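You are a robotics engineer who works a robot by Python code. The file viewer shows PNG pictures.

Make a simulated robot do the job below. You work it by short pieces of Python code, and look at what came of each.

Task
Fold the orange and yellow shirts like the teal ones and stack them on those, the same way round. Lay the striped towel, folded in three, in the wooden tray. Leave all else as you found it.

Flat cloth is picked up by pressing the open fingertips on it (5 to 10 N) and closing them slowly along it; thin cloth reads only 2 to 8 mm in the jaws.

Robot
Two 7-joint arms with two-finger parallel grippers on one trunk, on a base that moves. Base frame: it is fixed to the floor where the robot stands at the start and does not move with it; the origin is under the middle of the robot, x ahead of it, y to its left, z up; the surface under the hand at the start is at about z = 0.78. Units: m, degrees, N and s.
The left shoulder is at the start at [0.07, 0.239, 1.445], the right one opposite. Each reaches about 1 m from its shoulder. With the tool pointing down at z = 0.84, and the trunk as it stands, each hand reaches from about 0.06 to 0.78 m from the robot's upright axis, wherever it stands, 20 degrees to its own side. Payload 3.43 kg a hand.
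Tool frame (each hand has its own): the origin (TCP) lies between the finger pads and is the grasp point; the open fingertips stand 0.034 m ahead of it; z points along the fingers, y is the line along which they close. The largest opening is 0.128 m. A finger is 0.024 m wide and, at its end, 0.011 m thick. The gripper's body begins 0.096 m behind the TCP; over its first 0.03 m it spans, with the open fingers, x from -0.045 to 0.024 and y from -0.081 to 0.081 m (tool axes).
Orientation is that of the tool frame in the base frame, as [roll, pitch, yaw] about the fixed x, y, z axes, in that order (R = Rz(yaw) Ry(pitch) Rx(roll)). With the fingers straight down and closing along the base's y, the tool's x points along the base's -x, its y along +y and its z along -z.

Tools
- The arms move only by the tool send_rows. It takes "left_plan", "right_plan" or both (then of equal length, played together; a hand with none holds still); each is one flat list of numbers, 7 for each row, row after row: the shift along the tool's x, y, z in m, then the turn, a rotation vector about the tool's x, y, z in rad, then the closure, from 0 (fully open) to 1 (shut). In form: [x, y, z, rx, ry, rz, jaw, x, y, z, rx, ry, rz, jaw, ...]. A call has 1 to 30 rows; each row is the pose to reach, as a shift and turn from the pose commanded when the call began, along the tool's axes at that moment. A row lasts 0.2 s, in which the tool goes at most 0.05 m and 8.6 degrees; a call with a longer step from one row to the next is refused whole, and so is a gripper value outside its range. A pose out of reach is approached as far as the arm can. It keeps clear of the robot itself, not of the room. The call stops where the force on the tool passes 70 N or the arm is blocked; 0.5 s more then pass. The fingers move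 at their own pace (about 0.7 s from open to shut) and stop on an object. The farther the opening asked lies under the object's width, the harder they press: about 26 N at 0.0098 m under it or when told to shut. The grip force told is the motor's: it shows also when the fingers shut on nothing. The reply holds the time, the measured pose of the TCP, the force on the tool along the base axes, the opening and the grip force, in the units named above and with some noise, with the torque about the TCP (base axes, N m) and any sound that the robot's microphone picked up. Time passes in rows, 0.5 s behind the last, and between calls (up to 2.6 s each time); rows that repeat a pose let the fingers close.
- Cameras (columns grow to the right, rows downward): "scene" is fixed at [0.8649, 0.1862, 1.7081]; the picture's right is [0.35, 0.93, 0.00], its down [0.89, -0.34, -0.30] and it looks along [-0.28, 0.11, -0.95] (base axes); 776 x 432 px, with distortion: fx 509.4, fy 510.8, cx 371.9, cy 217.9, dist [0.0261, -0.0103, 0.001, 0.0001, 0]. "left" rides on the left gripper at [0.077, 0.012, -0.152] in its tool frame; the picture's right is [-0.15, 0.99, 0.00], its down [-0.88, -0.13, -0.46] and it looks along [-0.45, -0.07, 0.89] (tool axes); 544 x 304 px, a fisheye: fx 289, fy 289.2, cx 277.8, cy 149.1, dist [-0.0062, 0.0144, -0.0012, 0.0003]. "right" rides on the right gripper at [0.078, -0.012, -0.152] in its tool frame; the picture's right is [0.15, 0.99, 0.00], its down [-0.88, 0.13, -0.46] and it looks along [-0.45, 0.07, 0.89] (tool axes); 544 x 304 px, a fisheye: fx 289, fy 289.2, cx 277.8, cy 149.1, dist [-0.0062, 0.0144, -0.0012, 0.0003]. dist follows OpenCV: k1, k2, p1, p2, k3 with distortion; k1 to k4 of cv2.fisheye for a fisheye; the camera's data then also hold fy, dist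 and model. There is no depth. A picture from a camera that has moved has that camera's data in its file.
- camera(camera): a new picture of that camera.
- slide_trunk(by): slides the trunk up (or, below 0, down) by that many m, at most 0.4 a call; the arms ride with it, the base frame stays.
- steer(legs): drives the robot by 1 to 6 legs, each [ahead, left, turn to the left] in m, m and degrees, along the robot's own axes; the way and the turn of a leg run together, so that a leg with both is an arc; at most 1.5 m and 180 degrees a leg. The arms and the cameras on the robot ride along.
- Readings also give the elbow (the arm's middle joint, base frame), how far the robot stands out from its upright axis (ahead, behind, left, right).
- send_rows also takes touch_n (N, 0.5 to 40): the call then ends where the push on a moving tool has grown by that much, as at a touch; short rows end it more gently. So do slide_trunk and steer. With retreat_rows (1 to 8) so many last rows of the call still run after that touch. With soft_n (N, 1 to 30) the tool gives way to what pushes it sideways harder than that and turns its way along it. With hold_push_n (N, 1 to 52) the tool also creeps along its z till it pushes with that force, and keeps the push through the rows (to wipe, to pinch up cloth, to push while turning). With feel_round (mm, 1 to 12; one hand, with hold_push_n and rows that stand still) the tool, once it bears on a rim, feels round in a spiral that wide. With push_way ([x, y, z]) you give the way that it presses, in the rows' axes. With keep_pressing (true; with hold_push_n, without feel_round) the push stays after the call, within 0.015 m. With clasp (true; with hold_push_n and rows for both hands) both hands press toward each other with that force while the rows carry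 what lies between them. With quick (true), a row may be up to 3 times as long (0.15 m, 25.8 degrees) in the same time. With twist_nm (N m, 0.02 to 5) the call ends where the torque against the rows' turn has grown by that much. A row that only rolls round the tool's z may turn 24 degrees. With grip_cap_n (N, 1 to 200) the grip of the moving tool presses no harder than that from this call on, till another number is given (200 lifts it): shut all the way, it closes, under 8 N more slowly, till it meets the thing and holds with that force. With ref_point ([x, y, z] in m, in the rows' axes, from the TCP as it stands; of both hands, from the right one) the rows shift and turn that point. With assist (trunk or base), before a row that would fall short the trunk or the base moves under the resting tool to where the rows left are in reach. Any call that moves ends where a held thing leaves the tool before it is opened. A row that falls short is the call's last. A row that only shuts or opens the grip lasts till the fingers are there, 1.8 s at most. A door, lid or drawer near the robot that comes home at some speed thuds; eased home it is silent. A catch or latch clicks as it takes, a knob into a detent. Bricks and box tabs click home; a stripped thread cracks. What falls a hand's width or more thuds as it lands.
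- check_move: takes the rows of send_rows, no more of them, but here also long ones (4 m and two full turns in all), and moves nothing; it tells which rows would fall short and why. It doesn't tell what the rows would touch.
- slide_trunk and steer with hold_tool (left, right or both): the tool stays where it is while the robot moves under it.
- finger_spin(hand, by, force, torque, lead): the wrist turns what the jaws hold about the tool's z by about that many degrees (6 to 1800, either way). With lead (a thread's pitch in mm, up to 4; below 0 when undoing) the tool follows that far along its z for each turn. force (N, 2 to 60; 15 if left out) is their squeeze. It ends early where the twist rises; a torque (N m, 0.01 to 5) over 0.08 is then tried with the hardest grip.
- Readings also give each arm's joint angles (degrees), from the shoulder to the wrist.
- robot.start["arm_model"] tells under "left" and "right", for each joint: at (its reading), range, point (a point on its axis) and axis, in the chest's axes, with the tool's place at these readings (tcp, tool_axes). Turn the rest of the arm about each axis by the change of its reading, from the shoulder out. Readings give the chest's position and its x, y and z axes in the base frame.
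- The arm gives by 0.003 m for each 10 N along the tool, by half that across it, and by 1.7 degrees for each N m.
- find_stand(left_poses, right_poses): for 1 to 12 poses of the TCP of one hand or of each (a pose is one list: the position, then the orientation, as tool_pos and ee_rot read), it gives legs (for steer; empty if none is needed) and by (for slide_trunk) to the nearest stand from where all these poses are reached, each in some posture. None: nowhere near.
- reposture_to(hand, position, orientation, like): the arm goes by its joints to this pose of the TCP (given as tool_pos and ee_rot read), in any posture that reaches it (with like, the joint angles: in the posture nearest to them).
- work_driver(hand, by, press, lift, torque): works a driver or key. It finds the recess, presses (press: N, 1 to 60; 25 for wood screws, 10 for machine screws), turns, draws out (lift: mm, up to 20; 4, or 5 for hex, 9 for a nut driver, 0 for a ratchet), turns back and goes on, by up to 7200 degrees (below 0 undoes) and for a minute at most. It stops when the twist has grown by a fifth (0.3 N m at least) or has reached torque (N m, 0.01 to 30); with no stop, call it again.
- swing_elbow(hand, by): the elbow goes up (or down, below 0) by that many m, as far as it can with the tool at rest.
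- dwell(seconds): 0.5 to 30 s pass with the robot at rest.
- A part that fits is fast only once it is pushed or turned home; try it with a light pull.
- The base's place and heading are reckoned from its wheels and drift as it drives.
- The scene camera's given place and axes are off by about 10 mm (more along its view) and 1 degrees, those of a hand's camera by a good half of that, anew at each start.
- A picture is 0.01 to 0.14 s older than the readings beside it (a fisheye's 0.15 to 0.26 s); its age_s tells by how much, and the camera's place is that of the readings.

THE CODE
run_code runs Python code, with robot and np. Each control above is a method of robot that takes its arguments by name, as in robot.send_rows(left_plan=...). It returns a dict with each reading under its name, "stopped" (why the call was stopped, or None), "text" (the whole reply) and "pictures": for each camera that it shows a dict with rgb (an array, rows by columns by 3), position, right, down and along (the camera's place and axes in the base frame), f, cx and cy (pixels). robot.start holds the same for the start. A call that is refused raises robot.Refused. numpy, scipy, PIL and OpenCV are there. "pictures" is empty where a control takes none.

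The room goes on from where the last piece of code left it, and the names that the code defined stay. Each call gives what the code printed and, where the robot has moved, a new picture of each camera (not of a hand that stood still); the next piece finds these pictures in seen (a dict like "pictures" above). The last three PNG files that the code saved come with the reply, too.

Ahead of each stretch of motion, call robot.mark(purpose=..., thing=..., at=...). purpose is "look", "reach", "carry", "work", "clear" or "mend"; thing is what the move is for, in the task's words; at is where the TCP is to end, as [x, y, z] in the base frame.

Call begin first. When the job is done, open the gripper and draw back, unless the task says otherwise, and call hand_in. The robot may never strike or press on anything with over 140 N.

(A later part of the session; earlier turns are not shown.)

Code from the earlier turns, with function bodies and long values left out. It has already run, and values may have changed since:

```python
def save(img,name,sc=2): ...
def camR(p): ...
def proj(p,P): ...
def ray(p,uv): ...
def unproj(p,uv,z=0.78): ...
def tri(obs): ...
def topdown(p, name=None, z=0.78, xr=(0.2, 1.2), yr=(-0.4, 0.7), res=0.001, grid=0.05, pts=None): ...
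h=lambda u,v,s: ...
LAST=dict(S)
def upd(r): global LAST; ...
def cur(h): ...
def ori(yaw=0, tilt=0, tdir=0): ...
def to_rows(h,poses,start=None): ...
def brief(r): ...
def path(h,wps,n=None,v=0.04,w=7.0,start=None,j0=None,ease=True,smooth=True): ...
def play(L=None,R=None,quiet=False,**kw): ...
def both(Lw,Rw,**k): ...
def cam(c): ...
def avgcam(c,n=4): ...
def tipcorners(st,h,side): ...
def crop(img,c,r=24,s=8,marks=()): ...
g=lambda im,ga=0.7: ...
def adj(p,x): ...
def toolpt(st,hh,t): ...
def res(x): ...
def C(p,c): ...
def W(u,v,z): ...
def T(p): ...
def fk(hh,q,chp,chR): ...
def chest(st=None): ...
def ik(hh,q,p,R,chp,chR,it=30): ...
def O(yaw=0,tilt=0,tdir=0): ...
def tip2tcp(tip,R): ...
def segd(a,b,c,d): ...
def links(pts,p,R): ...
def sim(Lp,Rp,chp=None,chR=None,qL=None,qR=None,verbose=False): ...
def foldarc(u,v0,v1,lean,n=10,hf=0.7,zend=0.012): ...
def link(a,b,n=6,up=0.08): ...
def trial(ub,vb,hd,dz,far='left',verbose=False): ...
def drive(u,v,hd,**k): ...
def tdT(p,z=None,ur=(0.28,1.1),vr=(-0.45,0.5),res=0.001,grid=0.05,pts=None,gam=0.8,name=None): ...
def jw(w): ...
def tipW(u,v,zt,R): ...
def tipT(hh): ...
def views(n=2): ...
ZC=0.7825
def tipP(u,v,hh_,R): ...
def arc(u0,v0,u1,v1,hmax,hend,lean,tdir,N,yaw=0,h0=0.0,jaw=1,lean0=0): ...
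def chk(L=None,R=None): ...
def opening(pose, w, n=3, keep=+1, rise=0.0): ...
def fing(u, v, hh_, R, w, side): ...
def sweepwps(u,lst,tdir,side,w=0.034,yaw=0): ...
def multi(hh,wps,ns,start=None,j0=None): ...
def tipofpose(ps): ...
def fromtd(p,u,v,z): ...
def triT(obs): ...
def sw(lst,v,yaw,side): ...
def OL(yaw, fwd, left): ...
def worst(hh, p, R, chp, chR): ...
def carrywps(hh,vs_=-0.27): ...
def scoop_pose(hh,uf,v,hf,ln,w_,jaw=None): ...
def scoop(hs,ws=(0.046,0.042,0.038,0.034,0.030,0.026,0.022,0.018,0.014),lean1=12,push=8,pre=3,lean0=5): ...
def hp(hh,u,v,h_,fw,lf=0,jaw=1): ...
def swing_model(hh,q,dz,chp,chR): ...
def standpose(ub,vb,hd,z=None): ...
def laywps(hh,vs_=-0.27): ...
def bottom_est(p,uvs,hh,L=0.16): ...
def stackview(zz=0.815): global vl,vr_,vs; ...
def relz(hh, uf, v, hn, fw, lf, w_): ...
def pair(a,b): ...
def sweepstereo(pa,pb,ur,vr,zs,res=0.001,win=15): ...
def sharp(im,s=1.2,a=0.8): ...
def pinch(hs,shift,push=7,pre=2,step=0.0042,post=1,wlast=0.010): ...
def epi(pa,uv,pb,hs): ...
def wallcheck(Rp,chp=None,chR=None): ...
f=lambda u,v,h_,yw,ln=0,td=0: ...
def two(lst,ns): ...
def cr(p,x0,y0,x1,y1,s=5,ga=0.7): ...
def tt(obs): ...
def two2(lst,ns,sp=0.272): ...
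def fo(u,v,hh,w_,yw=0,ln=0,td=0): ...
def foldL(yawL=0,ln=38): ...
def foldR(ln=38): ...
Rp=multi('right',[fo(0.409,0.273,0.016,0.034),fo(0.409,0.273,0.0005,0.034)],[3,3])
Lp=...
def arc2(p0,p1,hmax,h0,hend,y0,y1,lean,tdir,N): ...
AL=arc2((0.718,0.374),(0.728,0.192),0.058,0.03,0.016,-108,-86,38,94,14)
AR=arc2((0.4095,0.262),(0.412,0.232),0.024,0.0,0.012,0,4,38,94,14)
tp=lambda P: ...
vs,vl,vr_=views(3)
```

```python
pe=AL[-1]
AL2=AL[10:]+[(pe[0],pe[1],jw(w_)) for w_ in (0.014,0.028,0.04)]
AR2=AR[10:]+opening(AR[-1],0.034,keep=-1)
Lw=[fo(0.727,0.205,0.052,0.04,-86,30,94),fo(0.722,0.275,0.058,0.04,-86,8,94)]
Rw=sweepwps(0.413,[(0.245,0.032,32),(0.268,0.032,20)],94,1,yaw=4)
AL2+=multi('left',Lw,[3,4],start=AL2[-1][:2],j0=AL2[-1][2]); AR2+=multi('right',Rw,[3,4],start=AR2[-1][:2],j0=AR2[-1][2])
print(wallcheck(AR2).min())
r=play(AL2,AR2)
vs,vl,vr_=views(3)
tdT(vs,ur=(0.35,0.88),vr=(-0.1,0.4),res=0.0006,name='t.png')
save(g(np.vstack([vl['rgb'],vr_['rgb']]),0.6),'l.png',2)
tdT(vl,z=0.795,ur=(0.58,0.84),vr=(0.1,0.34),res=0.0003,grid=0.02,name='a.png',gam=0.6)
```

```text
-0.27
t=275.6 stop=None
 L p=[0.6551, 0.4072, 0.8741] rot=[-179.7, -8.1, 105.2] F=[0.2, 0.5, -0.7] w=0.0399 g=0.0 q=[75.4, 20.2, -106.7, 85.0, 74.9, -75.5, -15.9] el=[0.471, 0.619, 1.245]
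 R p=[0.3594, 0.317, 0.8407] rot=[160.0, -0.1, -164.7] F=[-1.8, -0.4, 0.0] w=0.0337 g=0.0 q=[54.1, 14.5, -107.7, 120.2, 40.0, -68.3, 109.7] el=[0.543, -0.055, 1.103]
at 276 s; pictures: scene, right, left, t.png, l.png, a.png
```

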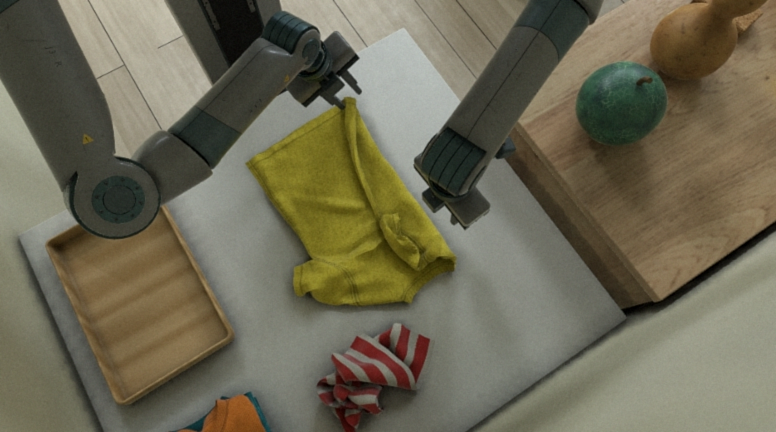

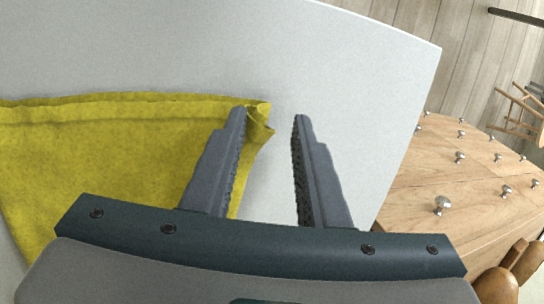

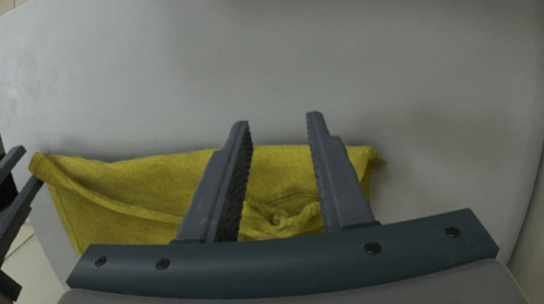

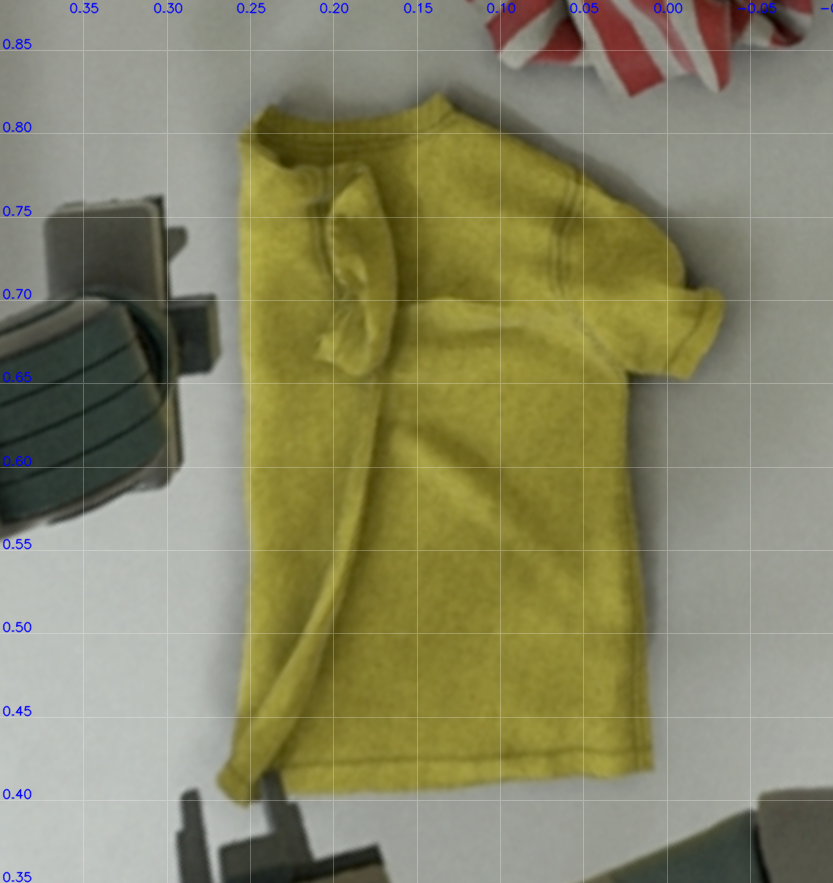

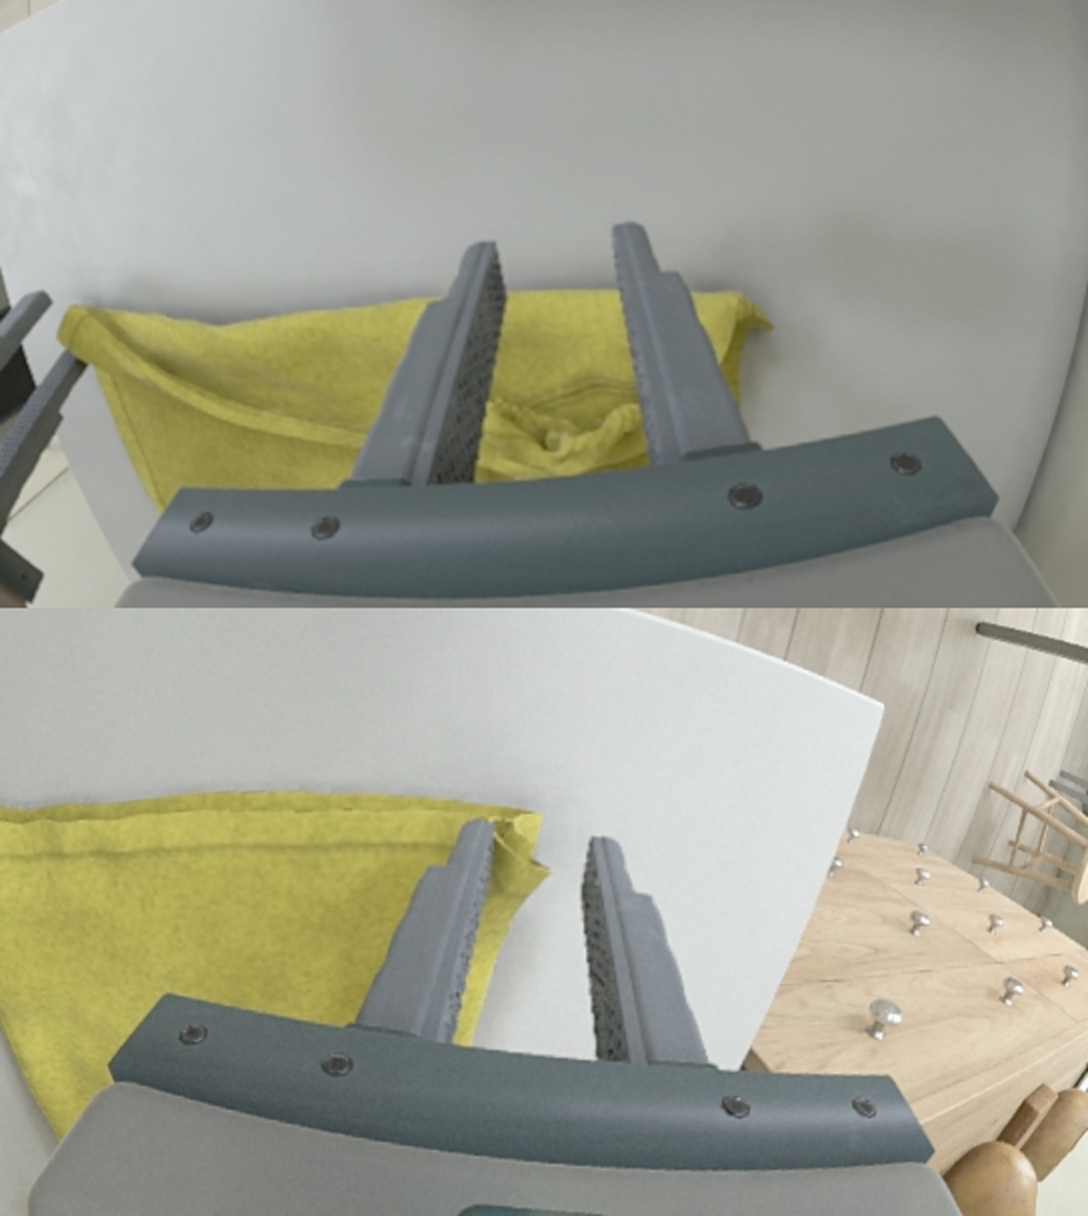

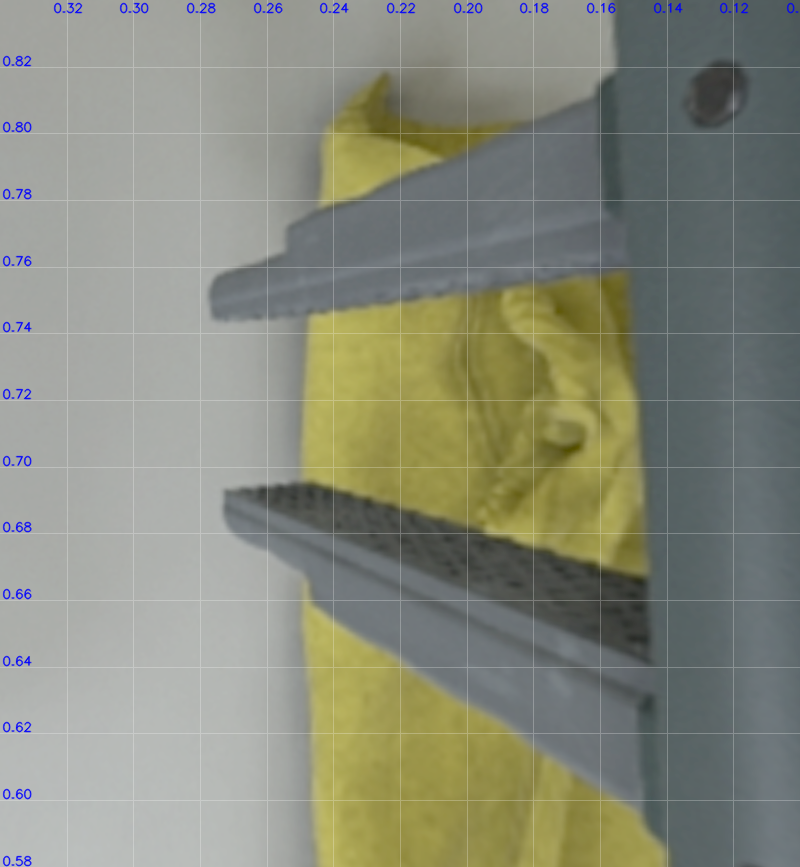

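```python
Lw=[fo(0.718,0.240,0.034,0.046,-86,2,94),fo(0.718,0.224,0.016,0.046,-86,0,94),fo(0.72,0.18,0.016,0.046,-86),fo(0.723,0.13,0.014,0.046,-86),fo(0.725,0.098,0.013,0.046,-86),fo(0.725,0.09,0.05,0.046,-86)]
Rw=sweepwps(0.418,[(0.277,0.026,10),(0.262,0.021,5),(0.235,0.016,0),(0.205,0.012,0),(0.182,0.012,0),(0.175,0.045,0)],94,1,yaw=4)
ns=[3,2,3,3,2,2]
Lp=multi('left',Lw,ns);Rp=multi('right',Rw,ns)
print(sim(Lp,Rp)[0],wallcheck(Rp).min())
robot.mark(purpose='work',thing='yellow shirt left side',at=list(map(float,Lp[-1][0])))
r=play(Lp,Rp)
vs,vl,vr_=views(3)
tdT(vs,ur=(0.35,0.88),vr=(-0.1,0.4),res=0.0006,name='t.png')
save(g(np.vstack([vl['rgb'],vr_['rgb']]),0.6),'l.png',2)
tdT(vl,z=0.79,ur=(0.58,0.84),vr=(0.04,0.30),res=0.0003,grid=0.02,name='a.png',gam=0.6)
```

```text
{'eL': 0.0, 'eR': 0.0, 'gap': 0.152, 'wall': 0.22, 'back': 0.247, 'lim': 20.128, 'body': 0.075} -0.174
t=280.0 stop=None
 L p=[0.6935, 0.2294, 0.8666] rot=[-179.8, 0.1, 105.2] F=[0.1, 0.2, 0.0] w=0.0459 g=0.1 q=[71.8, 2.2, -102.5, 69.8, 76.7, -71.8, -14.4] el=[0.505, 0.49, 1.218]
 R p=[0.3803, 0.2376, 0.8615] rot=[179.8, 0.0, -164.7] F=[0.6, -0.9, -0.3] w=0.0337 g=0.0 q=[61.3, 12.8, -110.9, 124.6, 51.3, -85.7, 114.5] el=[0.57, -0.037, 1.144]
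at 280 s; pictures: scene, right, left, t.png, l.png, a.png
```

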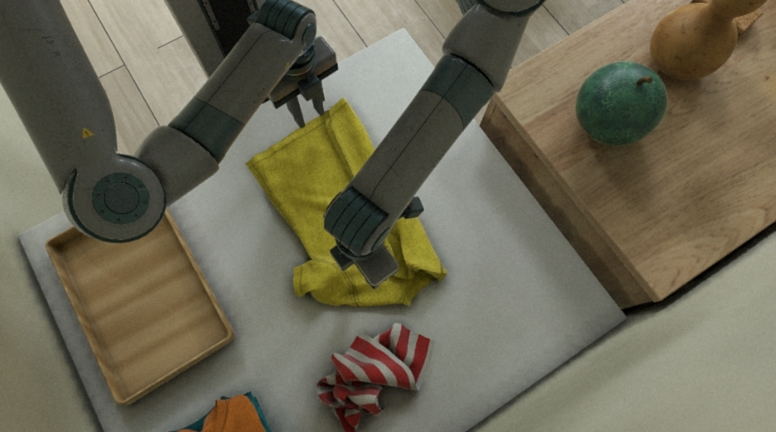

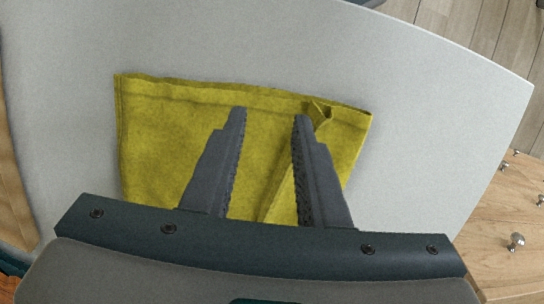

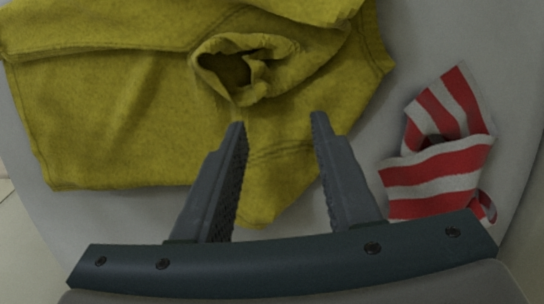

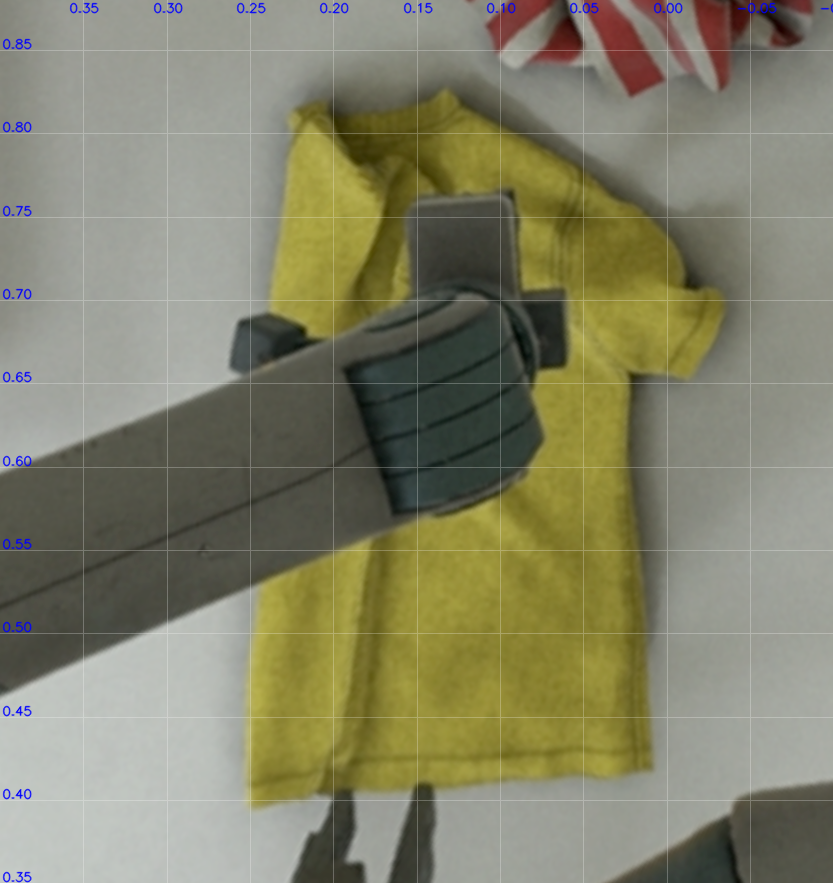

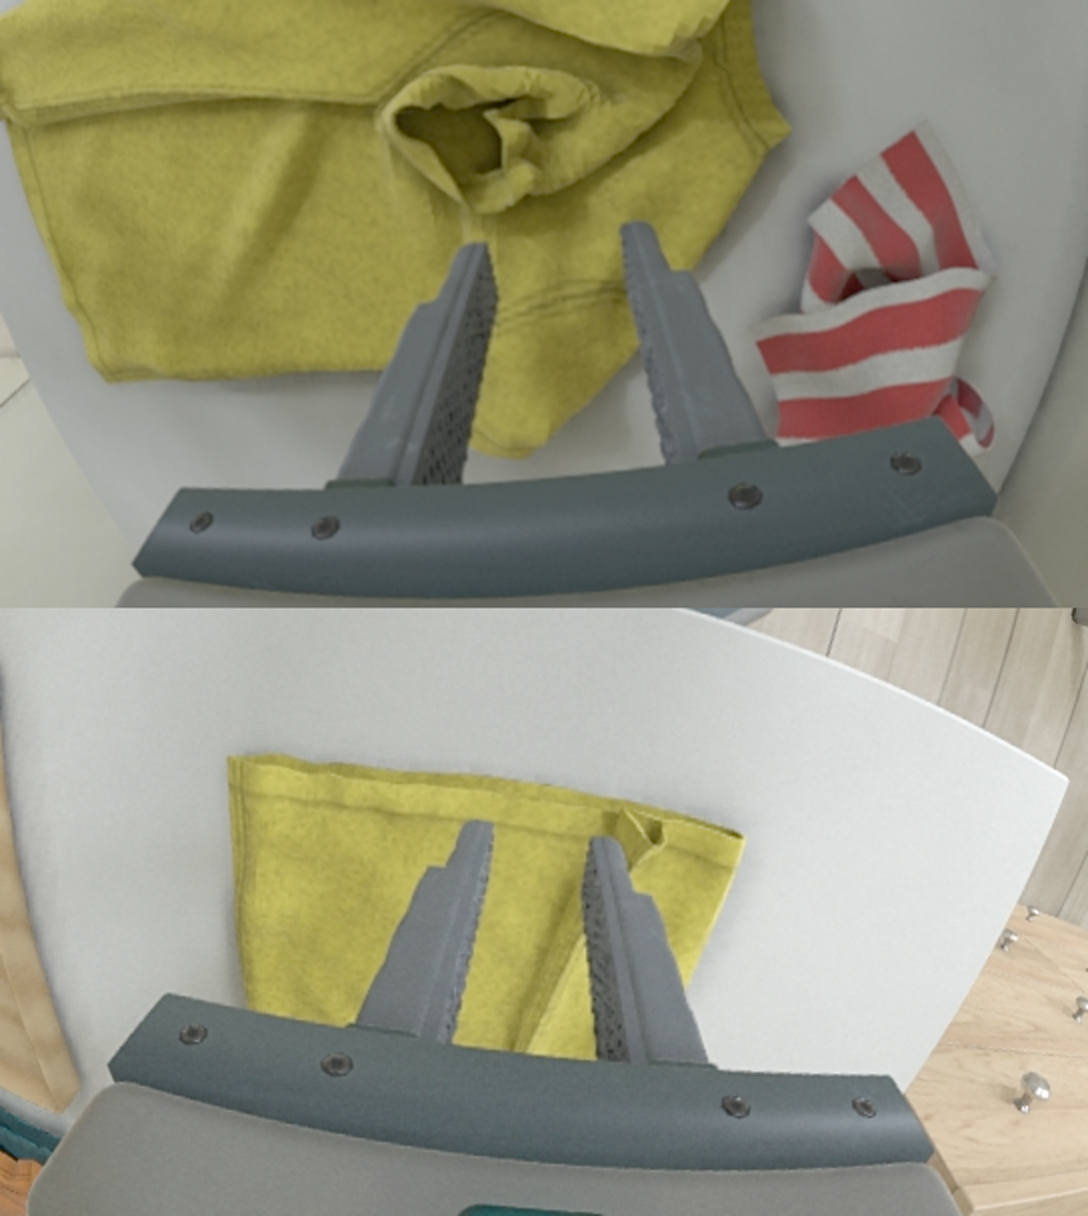

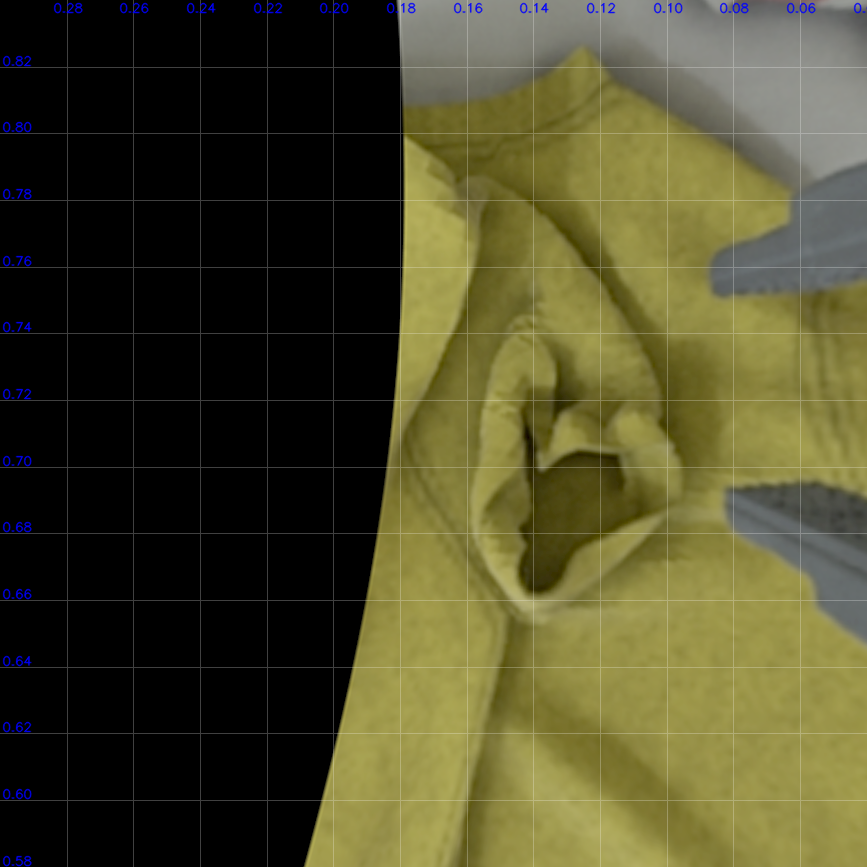

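```python
Lp=multi('left',[fo(0.704,0.109,0.045,0.042,-86),fo(0.703,0.11,0.009,0.042,-86)],[3,4])
Lp+=[fo(0.703,0.11,0.009,w_,-86) for w_ in (0.03,0.018,0.008)]+[f(0.703,0.11,0.009,-86)]
Rp=multi('right',[fo(0.432,0.205,0.04,0.026,4),fo(0.435,0.212,0.006,0.026,4)],[4,7])
robot.mark(purpose='mend',thing='yellow shirt left sleeve',at=list(map(float,Lp[-1][0])))
r=play(Lp,Rp)
if LAST['left_gripper_width']>0.002:
    Lp=multi('left',[f(0.703,0.118,0.05,-86),f(0.702,0.17,0.11,-86)],[2,3])
    r=play(Lp,None)
vs,vl,vr_=views(3)
save(g(vs['rgb'][60:340,200:560],0.7),'t.png',4)
save(g(np.vstack([vl['rgb'],vr_['rgb']]),0.6),'l.png',2)
```

```text
t=282.6 stop=None
 L p=[0.6681, 0.2458, 0.8253] rot=[180.0, 0.0, 105.6] F=[0.1, 0.6, 0.4] w=0.0030 g=8.3 q=[68.3, 4.8, -104.0, 72.6, 72.6, -69.2, -11.8] el=[0.492, 0.507, 1.192]
 R p=[0.3841, 0.2937, 0.8224] rot=[-179.9, 0.1, -164.6] F=[0.1, -0.2, 1.7] w=0.0248 g=0.1 q=[58.5, 6.1, -110.9, 112.4, 51.3, -82.7, 110.8] el=[0.554, 0.011, 1.124]
t=284.3 stop=None
 L p=[0.6547, 0.3047, 0.9272] rot=[180.0, 0.0, 105.1] F=[0.3, -0.2, -0.6] w=0.0030 g=8.2 q=[76.9, 15.5, -101.1, 90.0, 76.7, -75.7, -8.8] el=[0.489, 0.587, 1.256]
 R p=[0.3848, 0.2932, 0.822] rot=[-179.9, 0.2, -164.6] F=[-0.1, -0.3, 1.1] w=0.0248 g=0.1 q=[58.5, 6.3, -110.9, 112.5, 51.2, -82.7, 110.7] el=[0.554, 0.01, 1.124]
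at 284 s; pictures: scene, right, left, t.png, l.png
```

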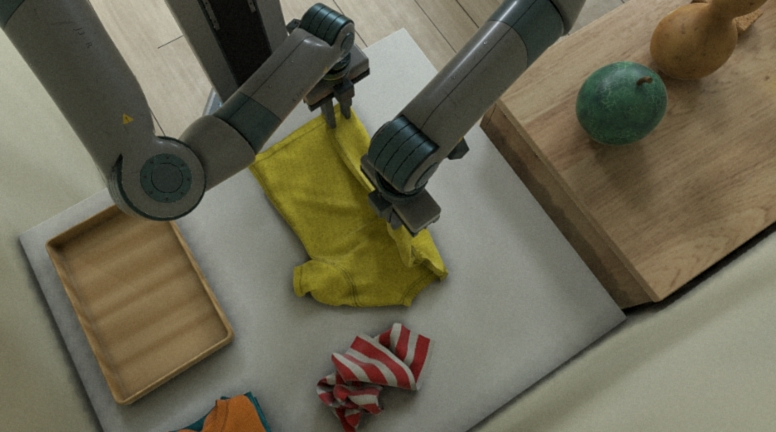

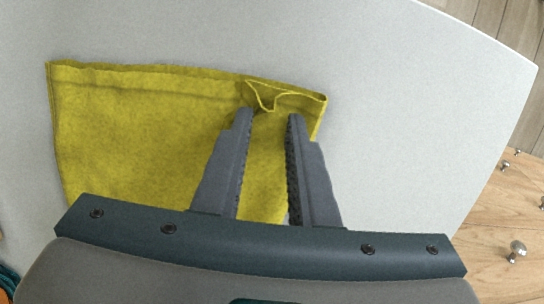

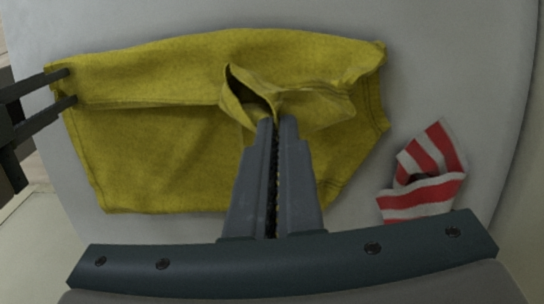

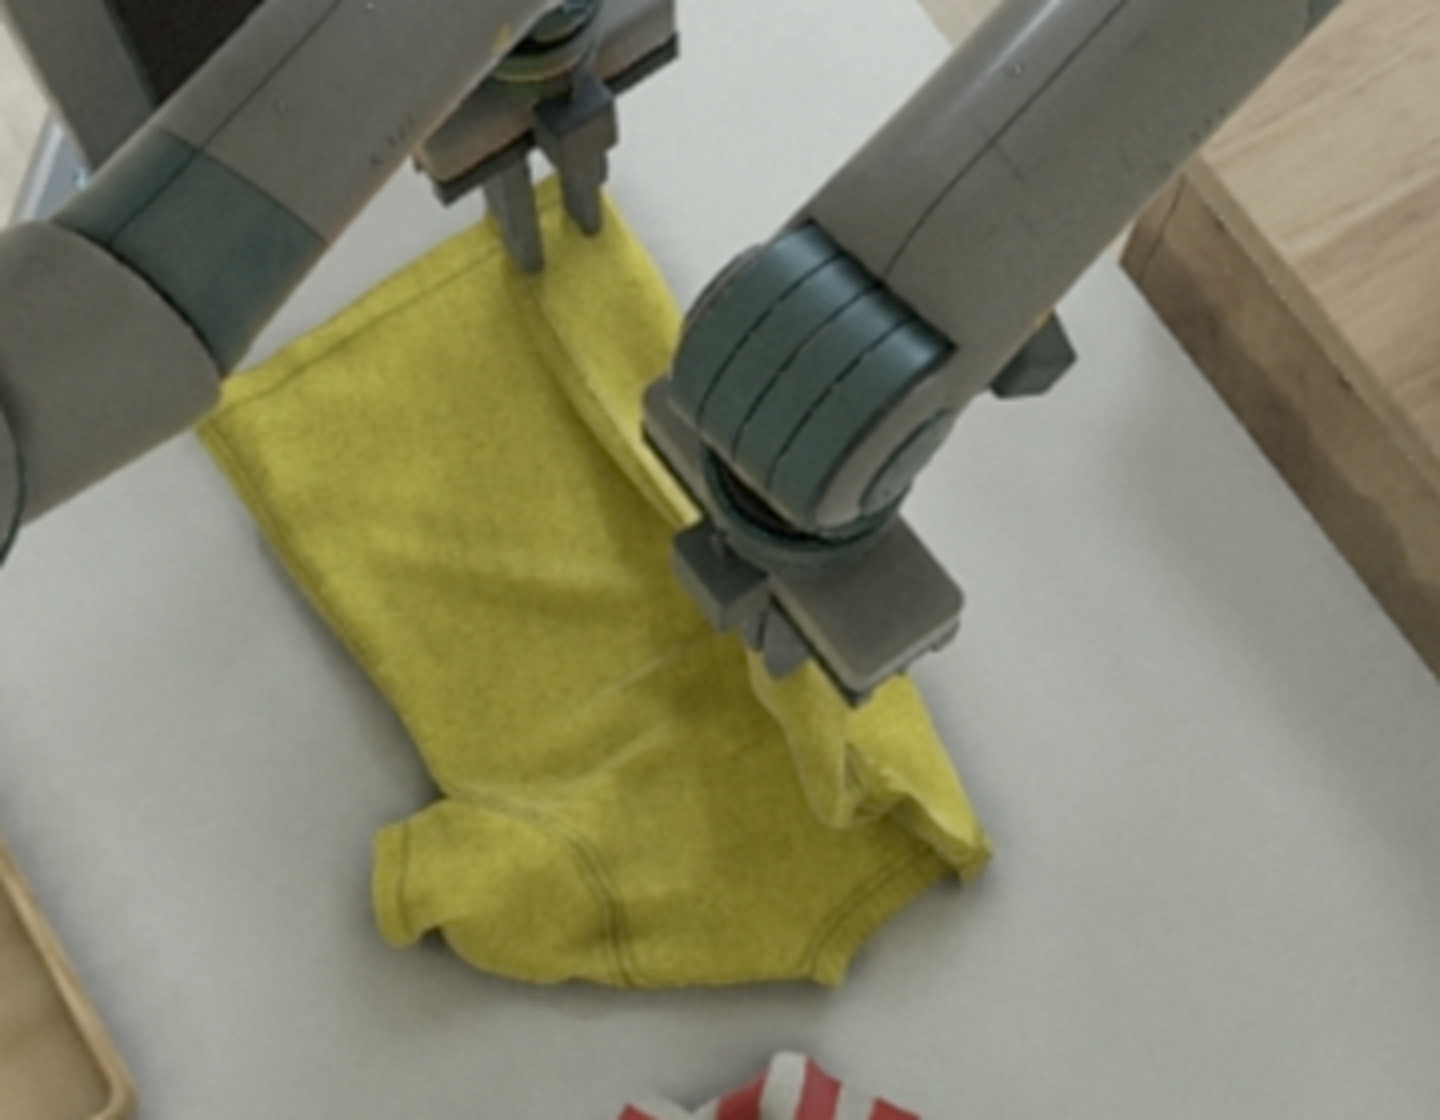

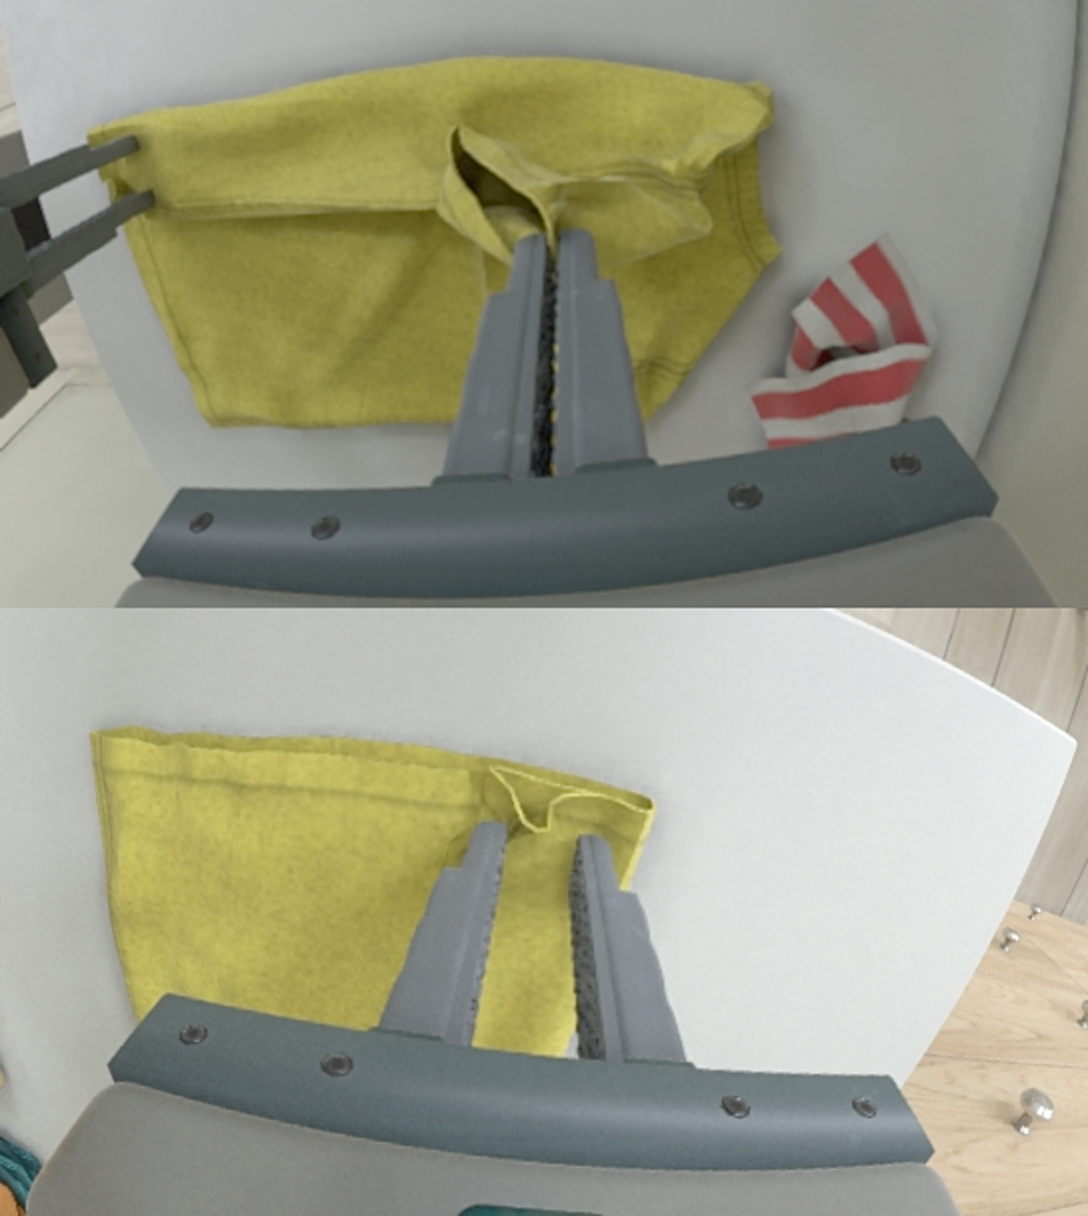

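```python
Lp=multi('left',[f(0.708,0.225,0.15,-86),f(0.71,0.29,0.14,-86),f(0.708,0.34,0.09,-86)],[3,3,3])
robot.mark(purpose='mend',thing='yellow shirt left sleeve',at=list(map(float,Lp[-1][0])))
r=play(Lp,None)
vs,vl,vr_=views(3)
tdT(vs,ur=(0.35,0.88),vr=(-0.1,0.45),res=0.0006,name='t.png')
save(g(np.vstack([vl['rgb'],vr_['rgb']]),0.6),'l.png',2)
```

```text
t=287.4 stop=None
 L p=[0.628, 0.472, 0.9064] rot=[180.0, 0.0, 105.1] F=[-0.7, -0.5, -0.6] w=0.0030 g=8.1 q=[76.7, 34.4, -103.7, 96.3, 75.8, -70.4, -20.4] el=[0.415, 0.707, 1.265]
 R p=[0.3846, 0.2939, 0.822] rot=[-179.9, 0.2, -164.6] F=[0.3, 0.3, 1.1] w=0.0248 g=0.0 q=[58.5, 6.3, -110.9, 112.5, 51.2, -82.7, 110.7] el=[0.554, 0.01, 1.124]
at 287 s; pictures: scene, left, t.png, l.png
```

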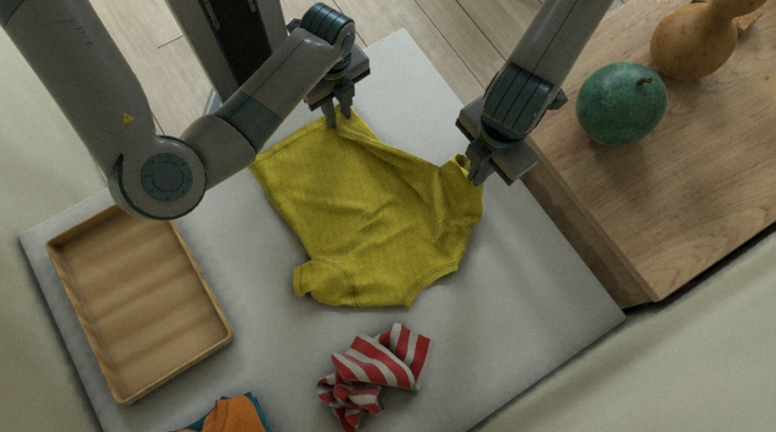

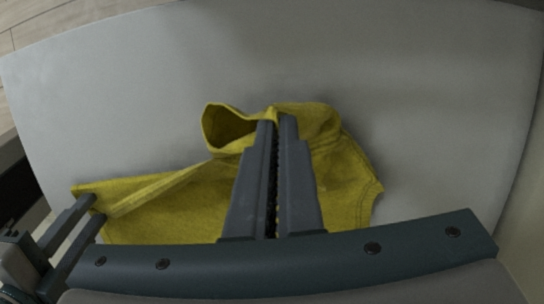

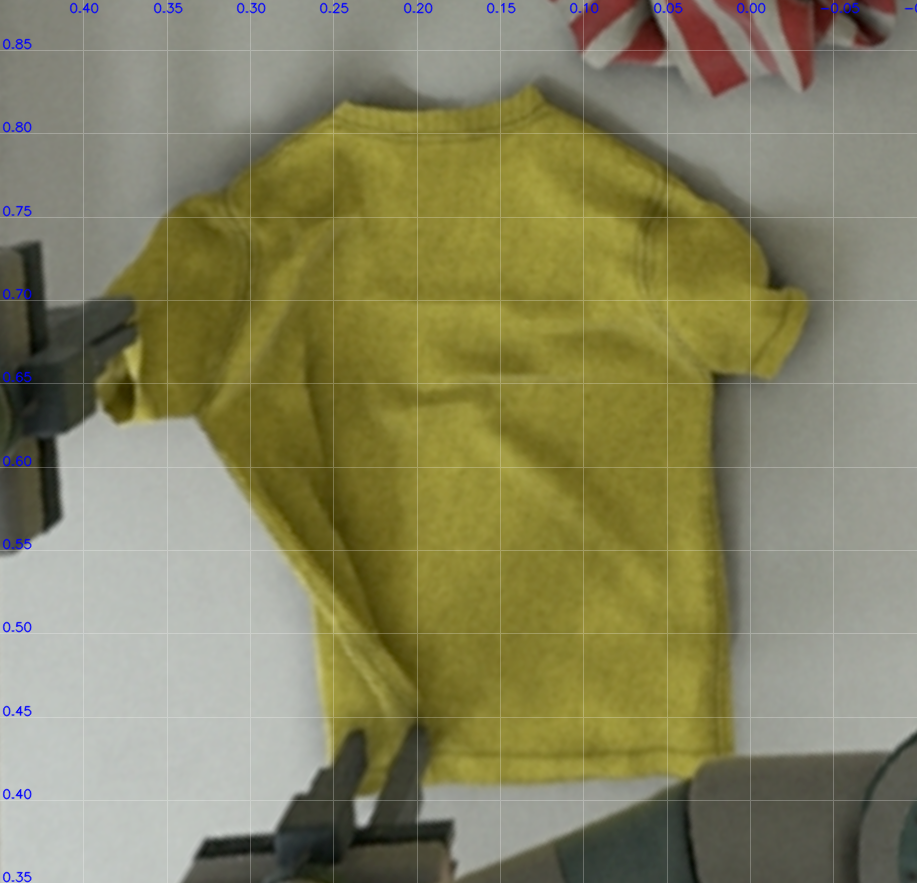

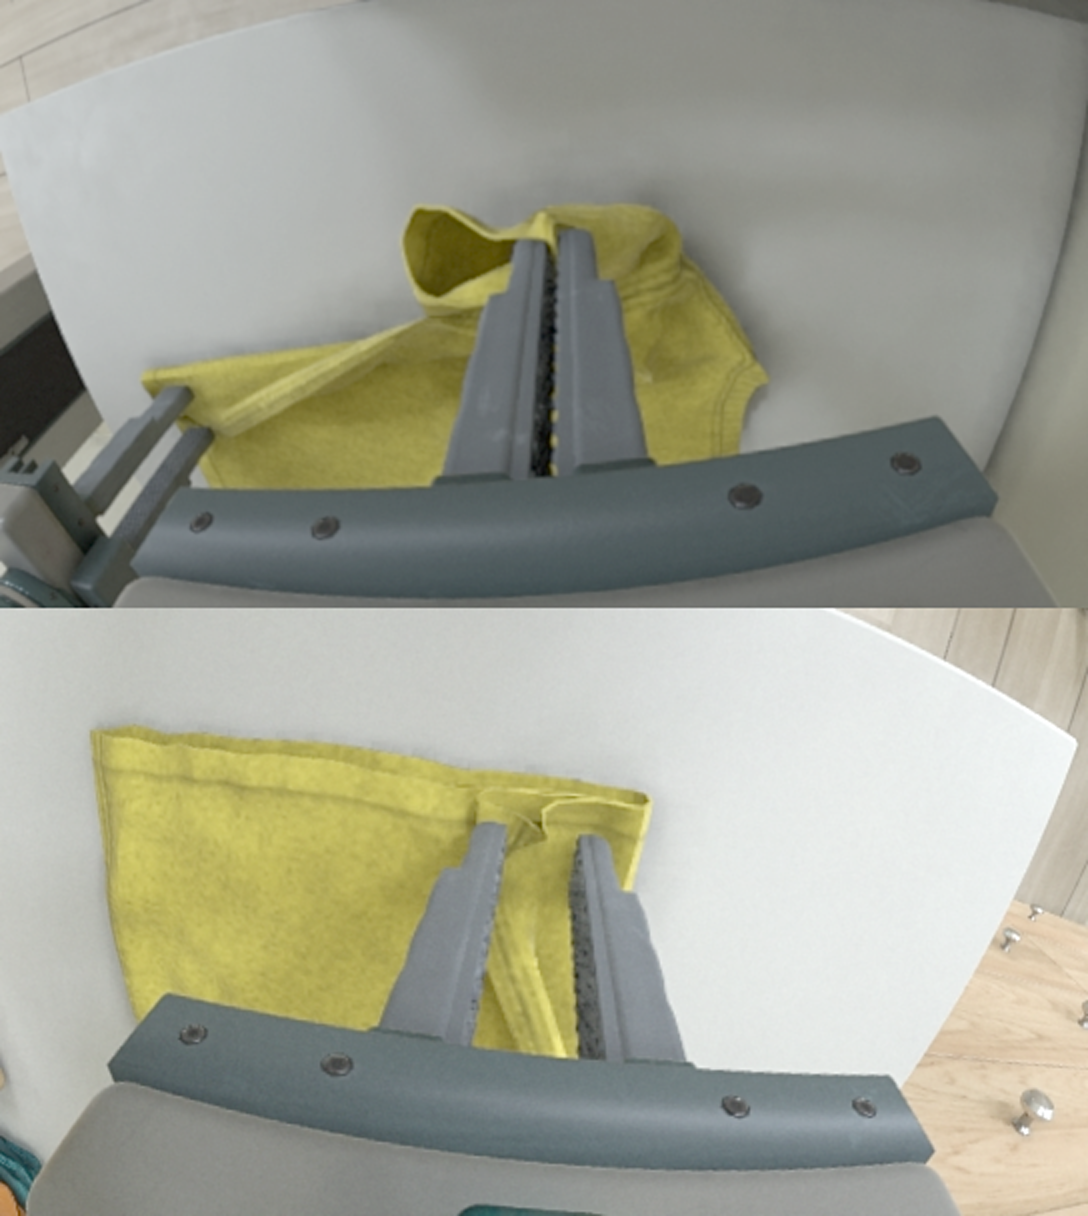

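```python
Lp=multi('left',[f(0.712,0.29,0.112,-86,6,94),f(0.716,0.225,0.095,-86,16,94),f(0.72,0.18,0.045,-86,26,94)],[3,3,4])
robot.mark(purpose='work',thing='yellow shirt left side',at=list(map(float,Lp[-1][0])))
r=play(Lp,None)
vs,vl,vr_=views(3)
tdT(vs,ur=(0.35,0.88),vr=(-0.1,0.45),res=0.0006,name='t.png')
tdT(vl,z=0.786,ur=(0.40,0.86),vr=(0.08,0.34),res=0.0005,grid=0.02,name='a.png',gam=0.6)
```

```text
t=290.6 stop=None
 L p=[0.6753, 0.3034, 0.8577] rot=[179.8, -26.2, 105.8] F=[0.5, 1.1, 0.7] w=0.0030 g=7.7 q=[72.3, -4.4, -110.7, 60.1, 75.8, -90.0, -14.5] el=[0.51, 0.442, 1.219]
 R p=[0.3847, 0.293, 0.822] rot=[-179.9, 0.2, -164.6] F=[0.7, 0.2, 0.6] w=0.0248 g=0.2 q=[58.4, 6.3, -110.9, 112.4, 51.1, -82.6, 110.7] el=[0.554, 0.01, 1.124]
at 291 s; pictures: scene, left, t.png, a.png
```

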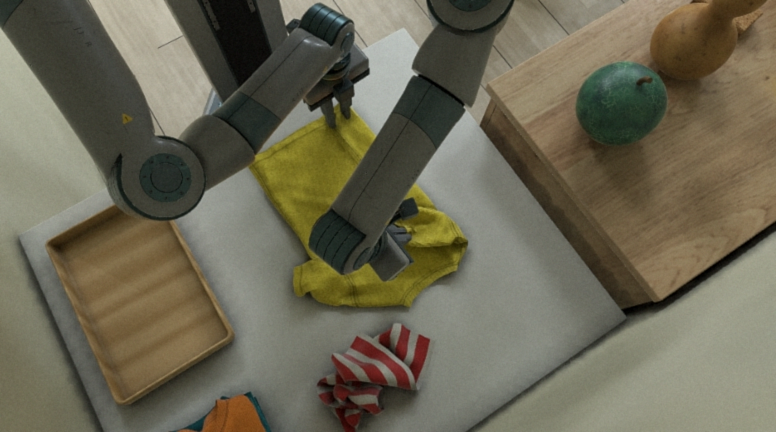

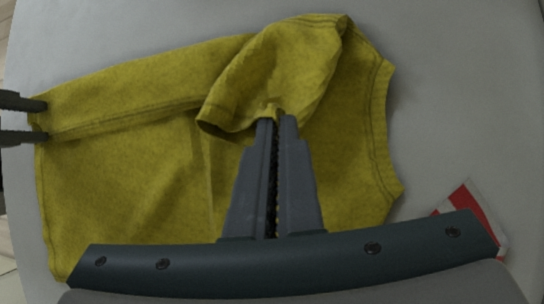

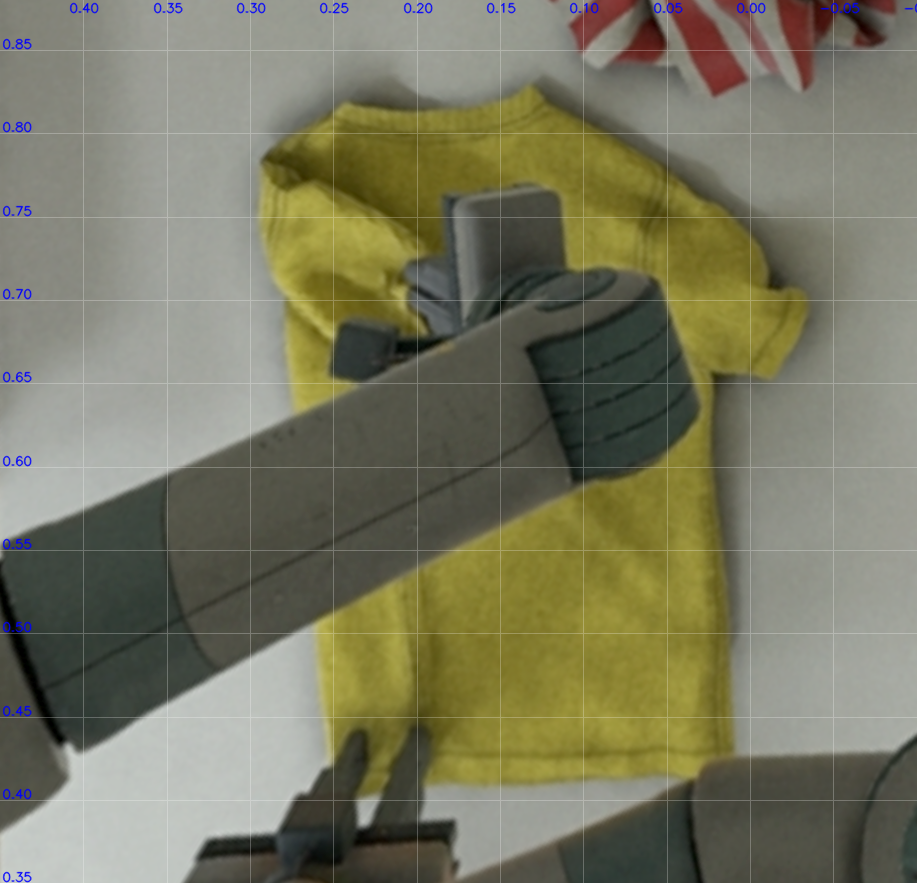

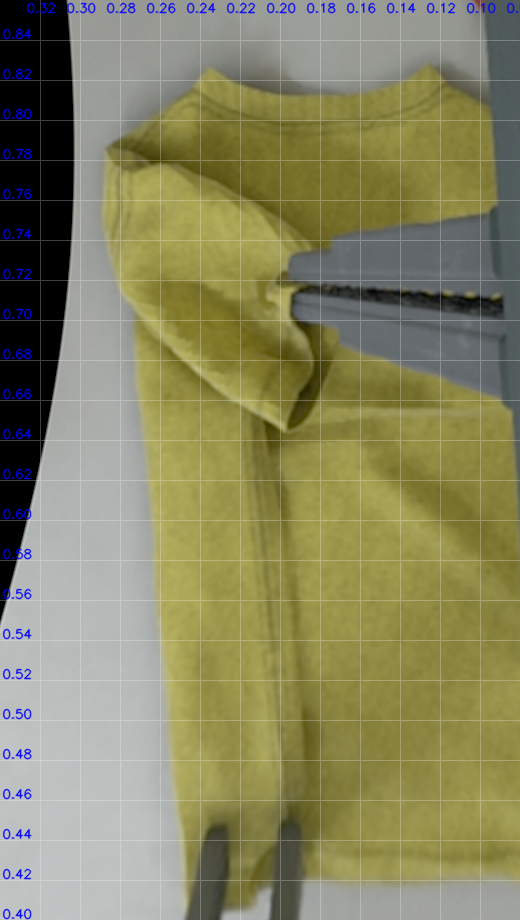

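```python
Lp=multi('left',[f(0.723,0.158,0.028,-86,31,94),f(0.725,0.138,0.014,-86,33,94)],[2,3])
r=play(Lp,None)
vs,vl,vr_=views(3)
tdT(vs,ur=(0.35,0.88),vr=(-0.1,0.45),res=0.0006,name='t.png')
tdT(vl,z=0.786,ur=(0.40,0.86),vr=(0.06,0.32),res=0.0005,grid=0.02,name='a.png',gam=0.6)
```

```text
t=292.9 stop=None
 L p=[0.6888, 0.2596, 0.825] rot=[179.9, -32.9, 105.1] F=[1.0, 1.5, 0.0] w=0.0030 g=8.2 q=[65.0, -20.1, -113.8, 30.6, 73.7, -91.4, -26.6] el=[0.481, 0.322, 1.181]
 R p=[0.3848, 0.2927, 0.822] rot=[-180.0, 0.2, -164.6] F=[-0.5, -0.5, 1.0] w=0.0248 g=0.1 q=[58.4, 6.3, -110.9, 112.4, 51.1, -82.6, 110.7] el=[0.554, 0.01, 1.124]
at 293 s; pictures: scene, left, t.png, a.png
```

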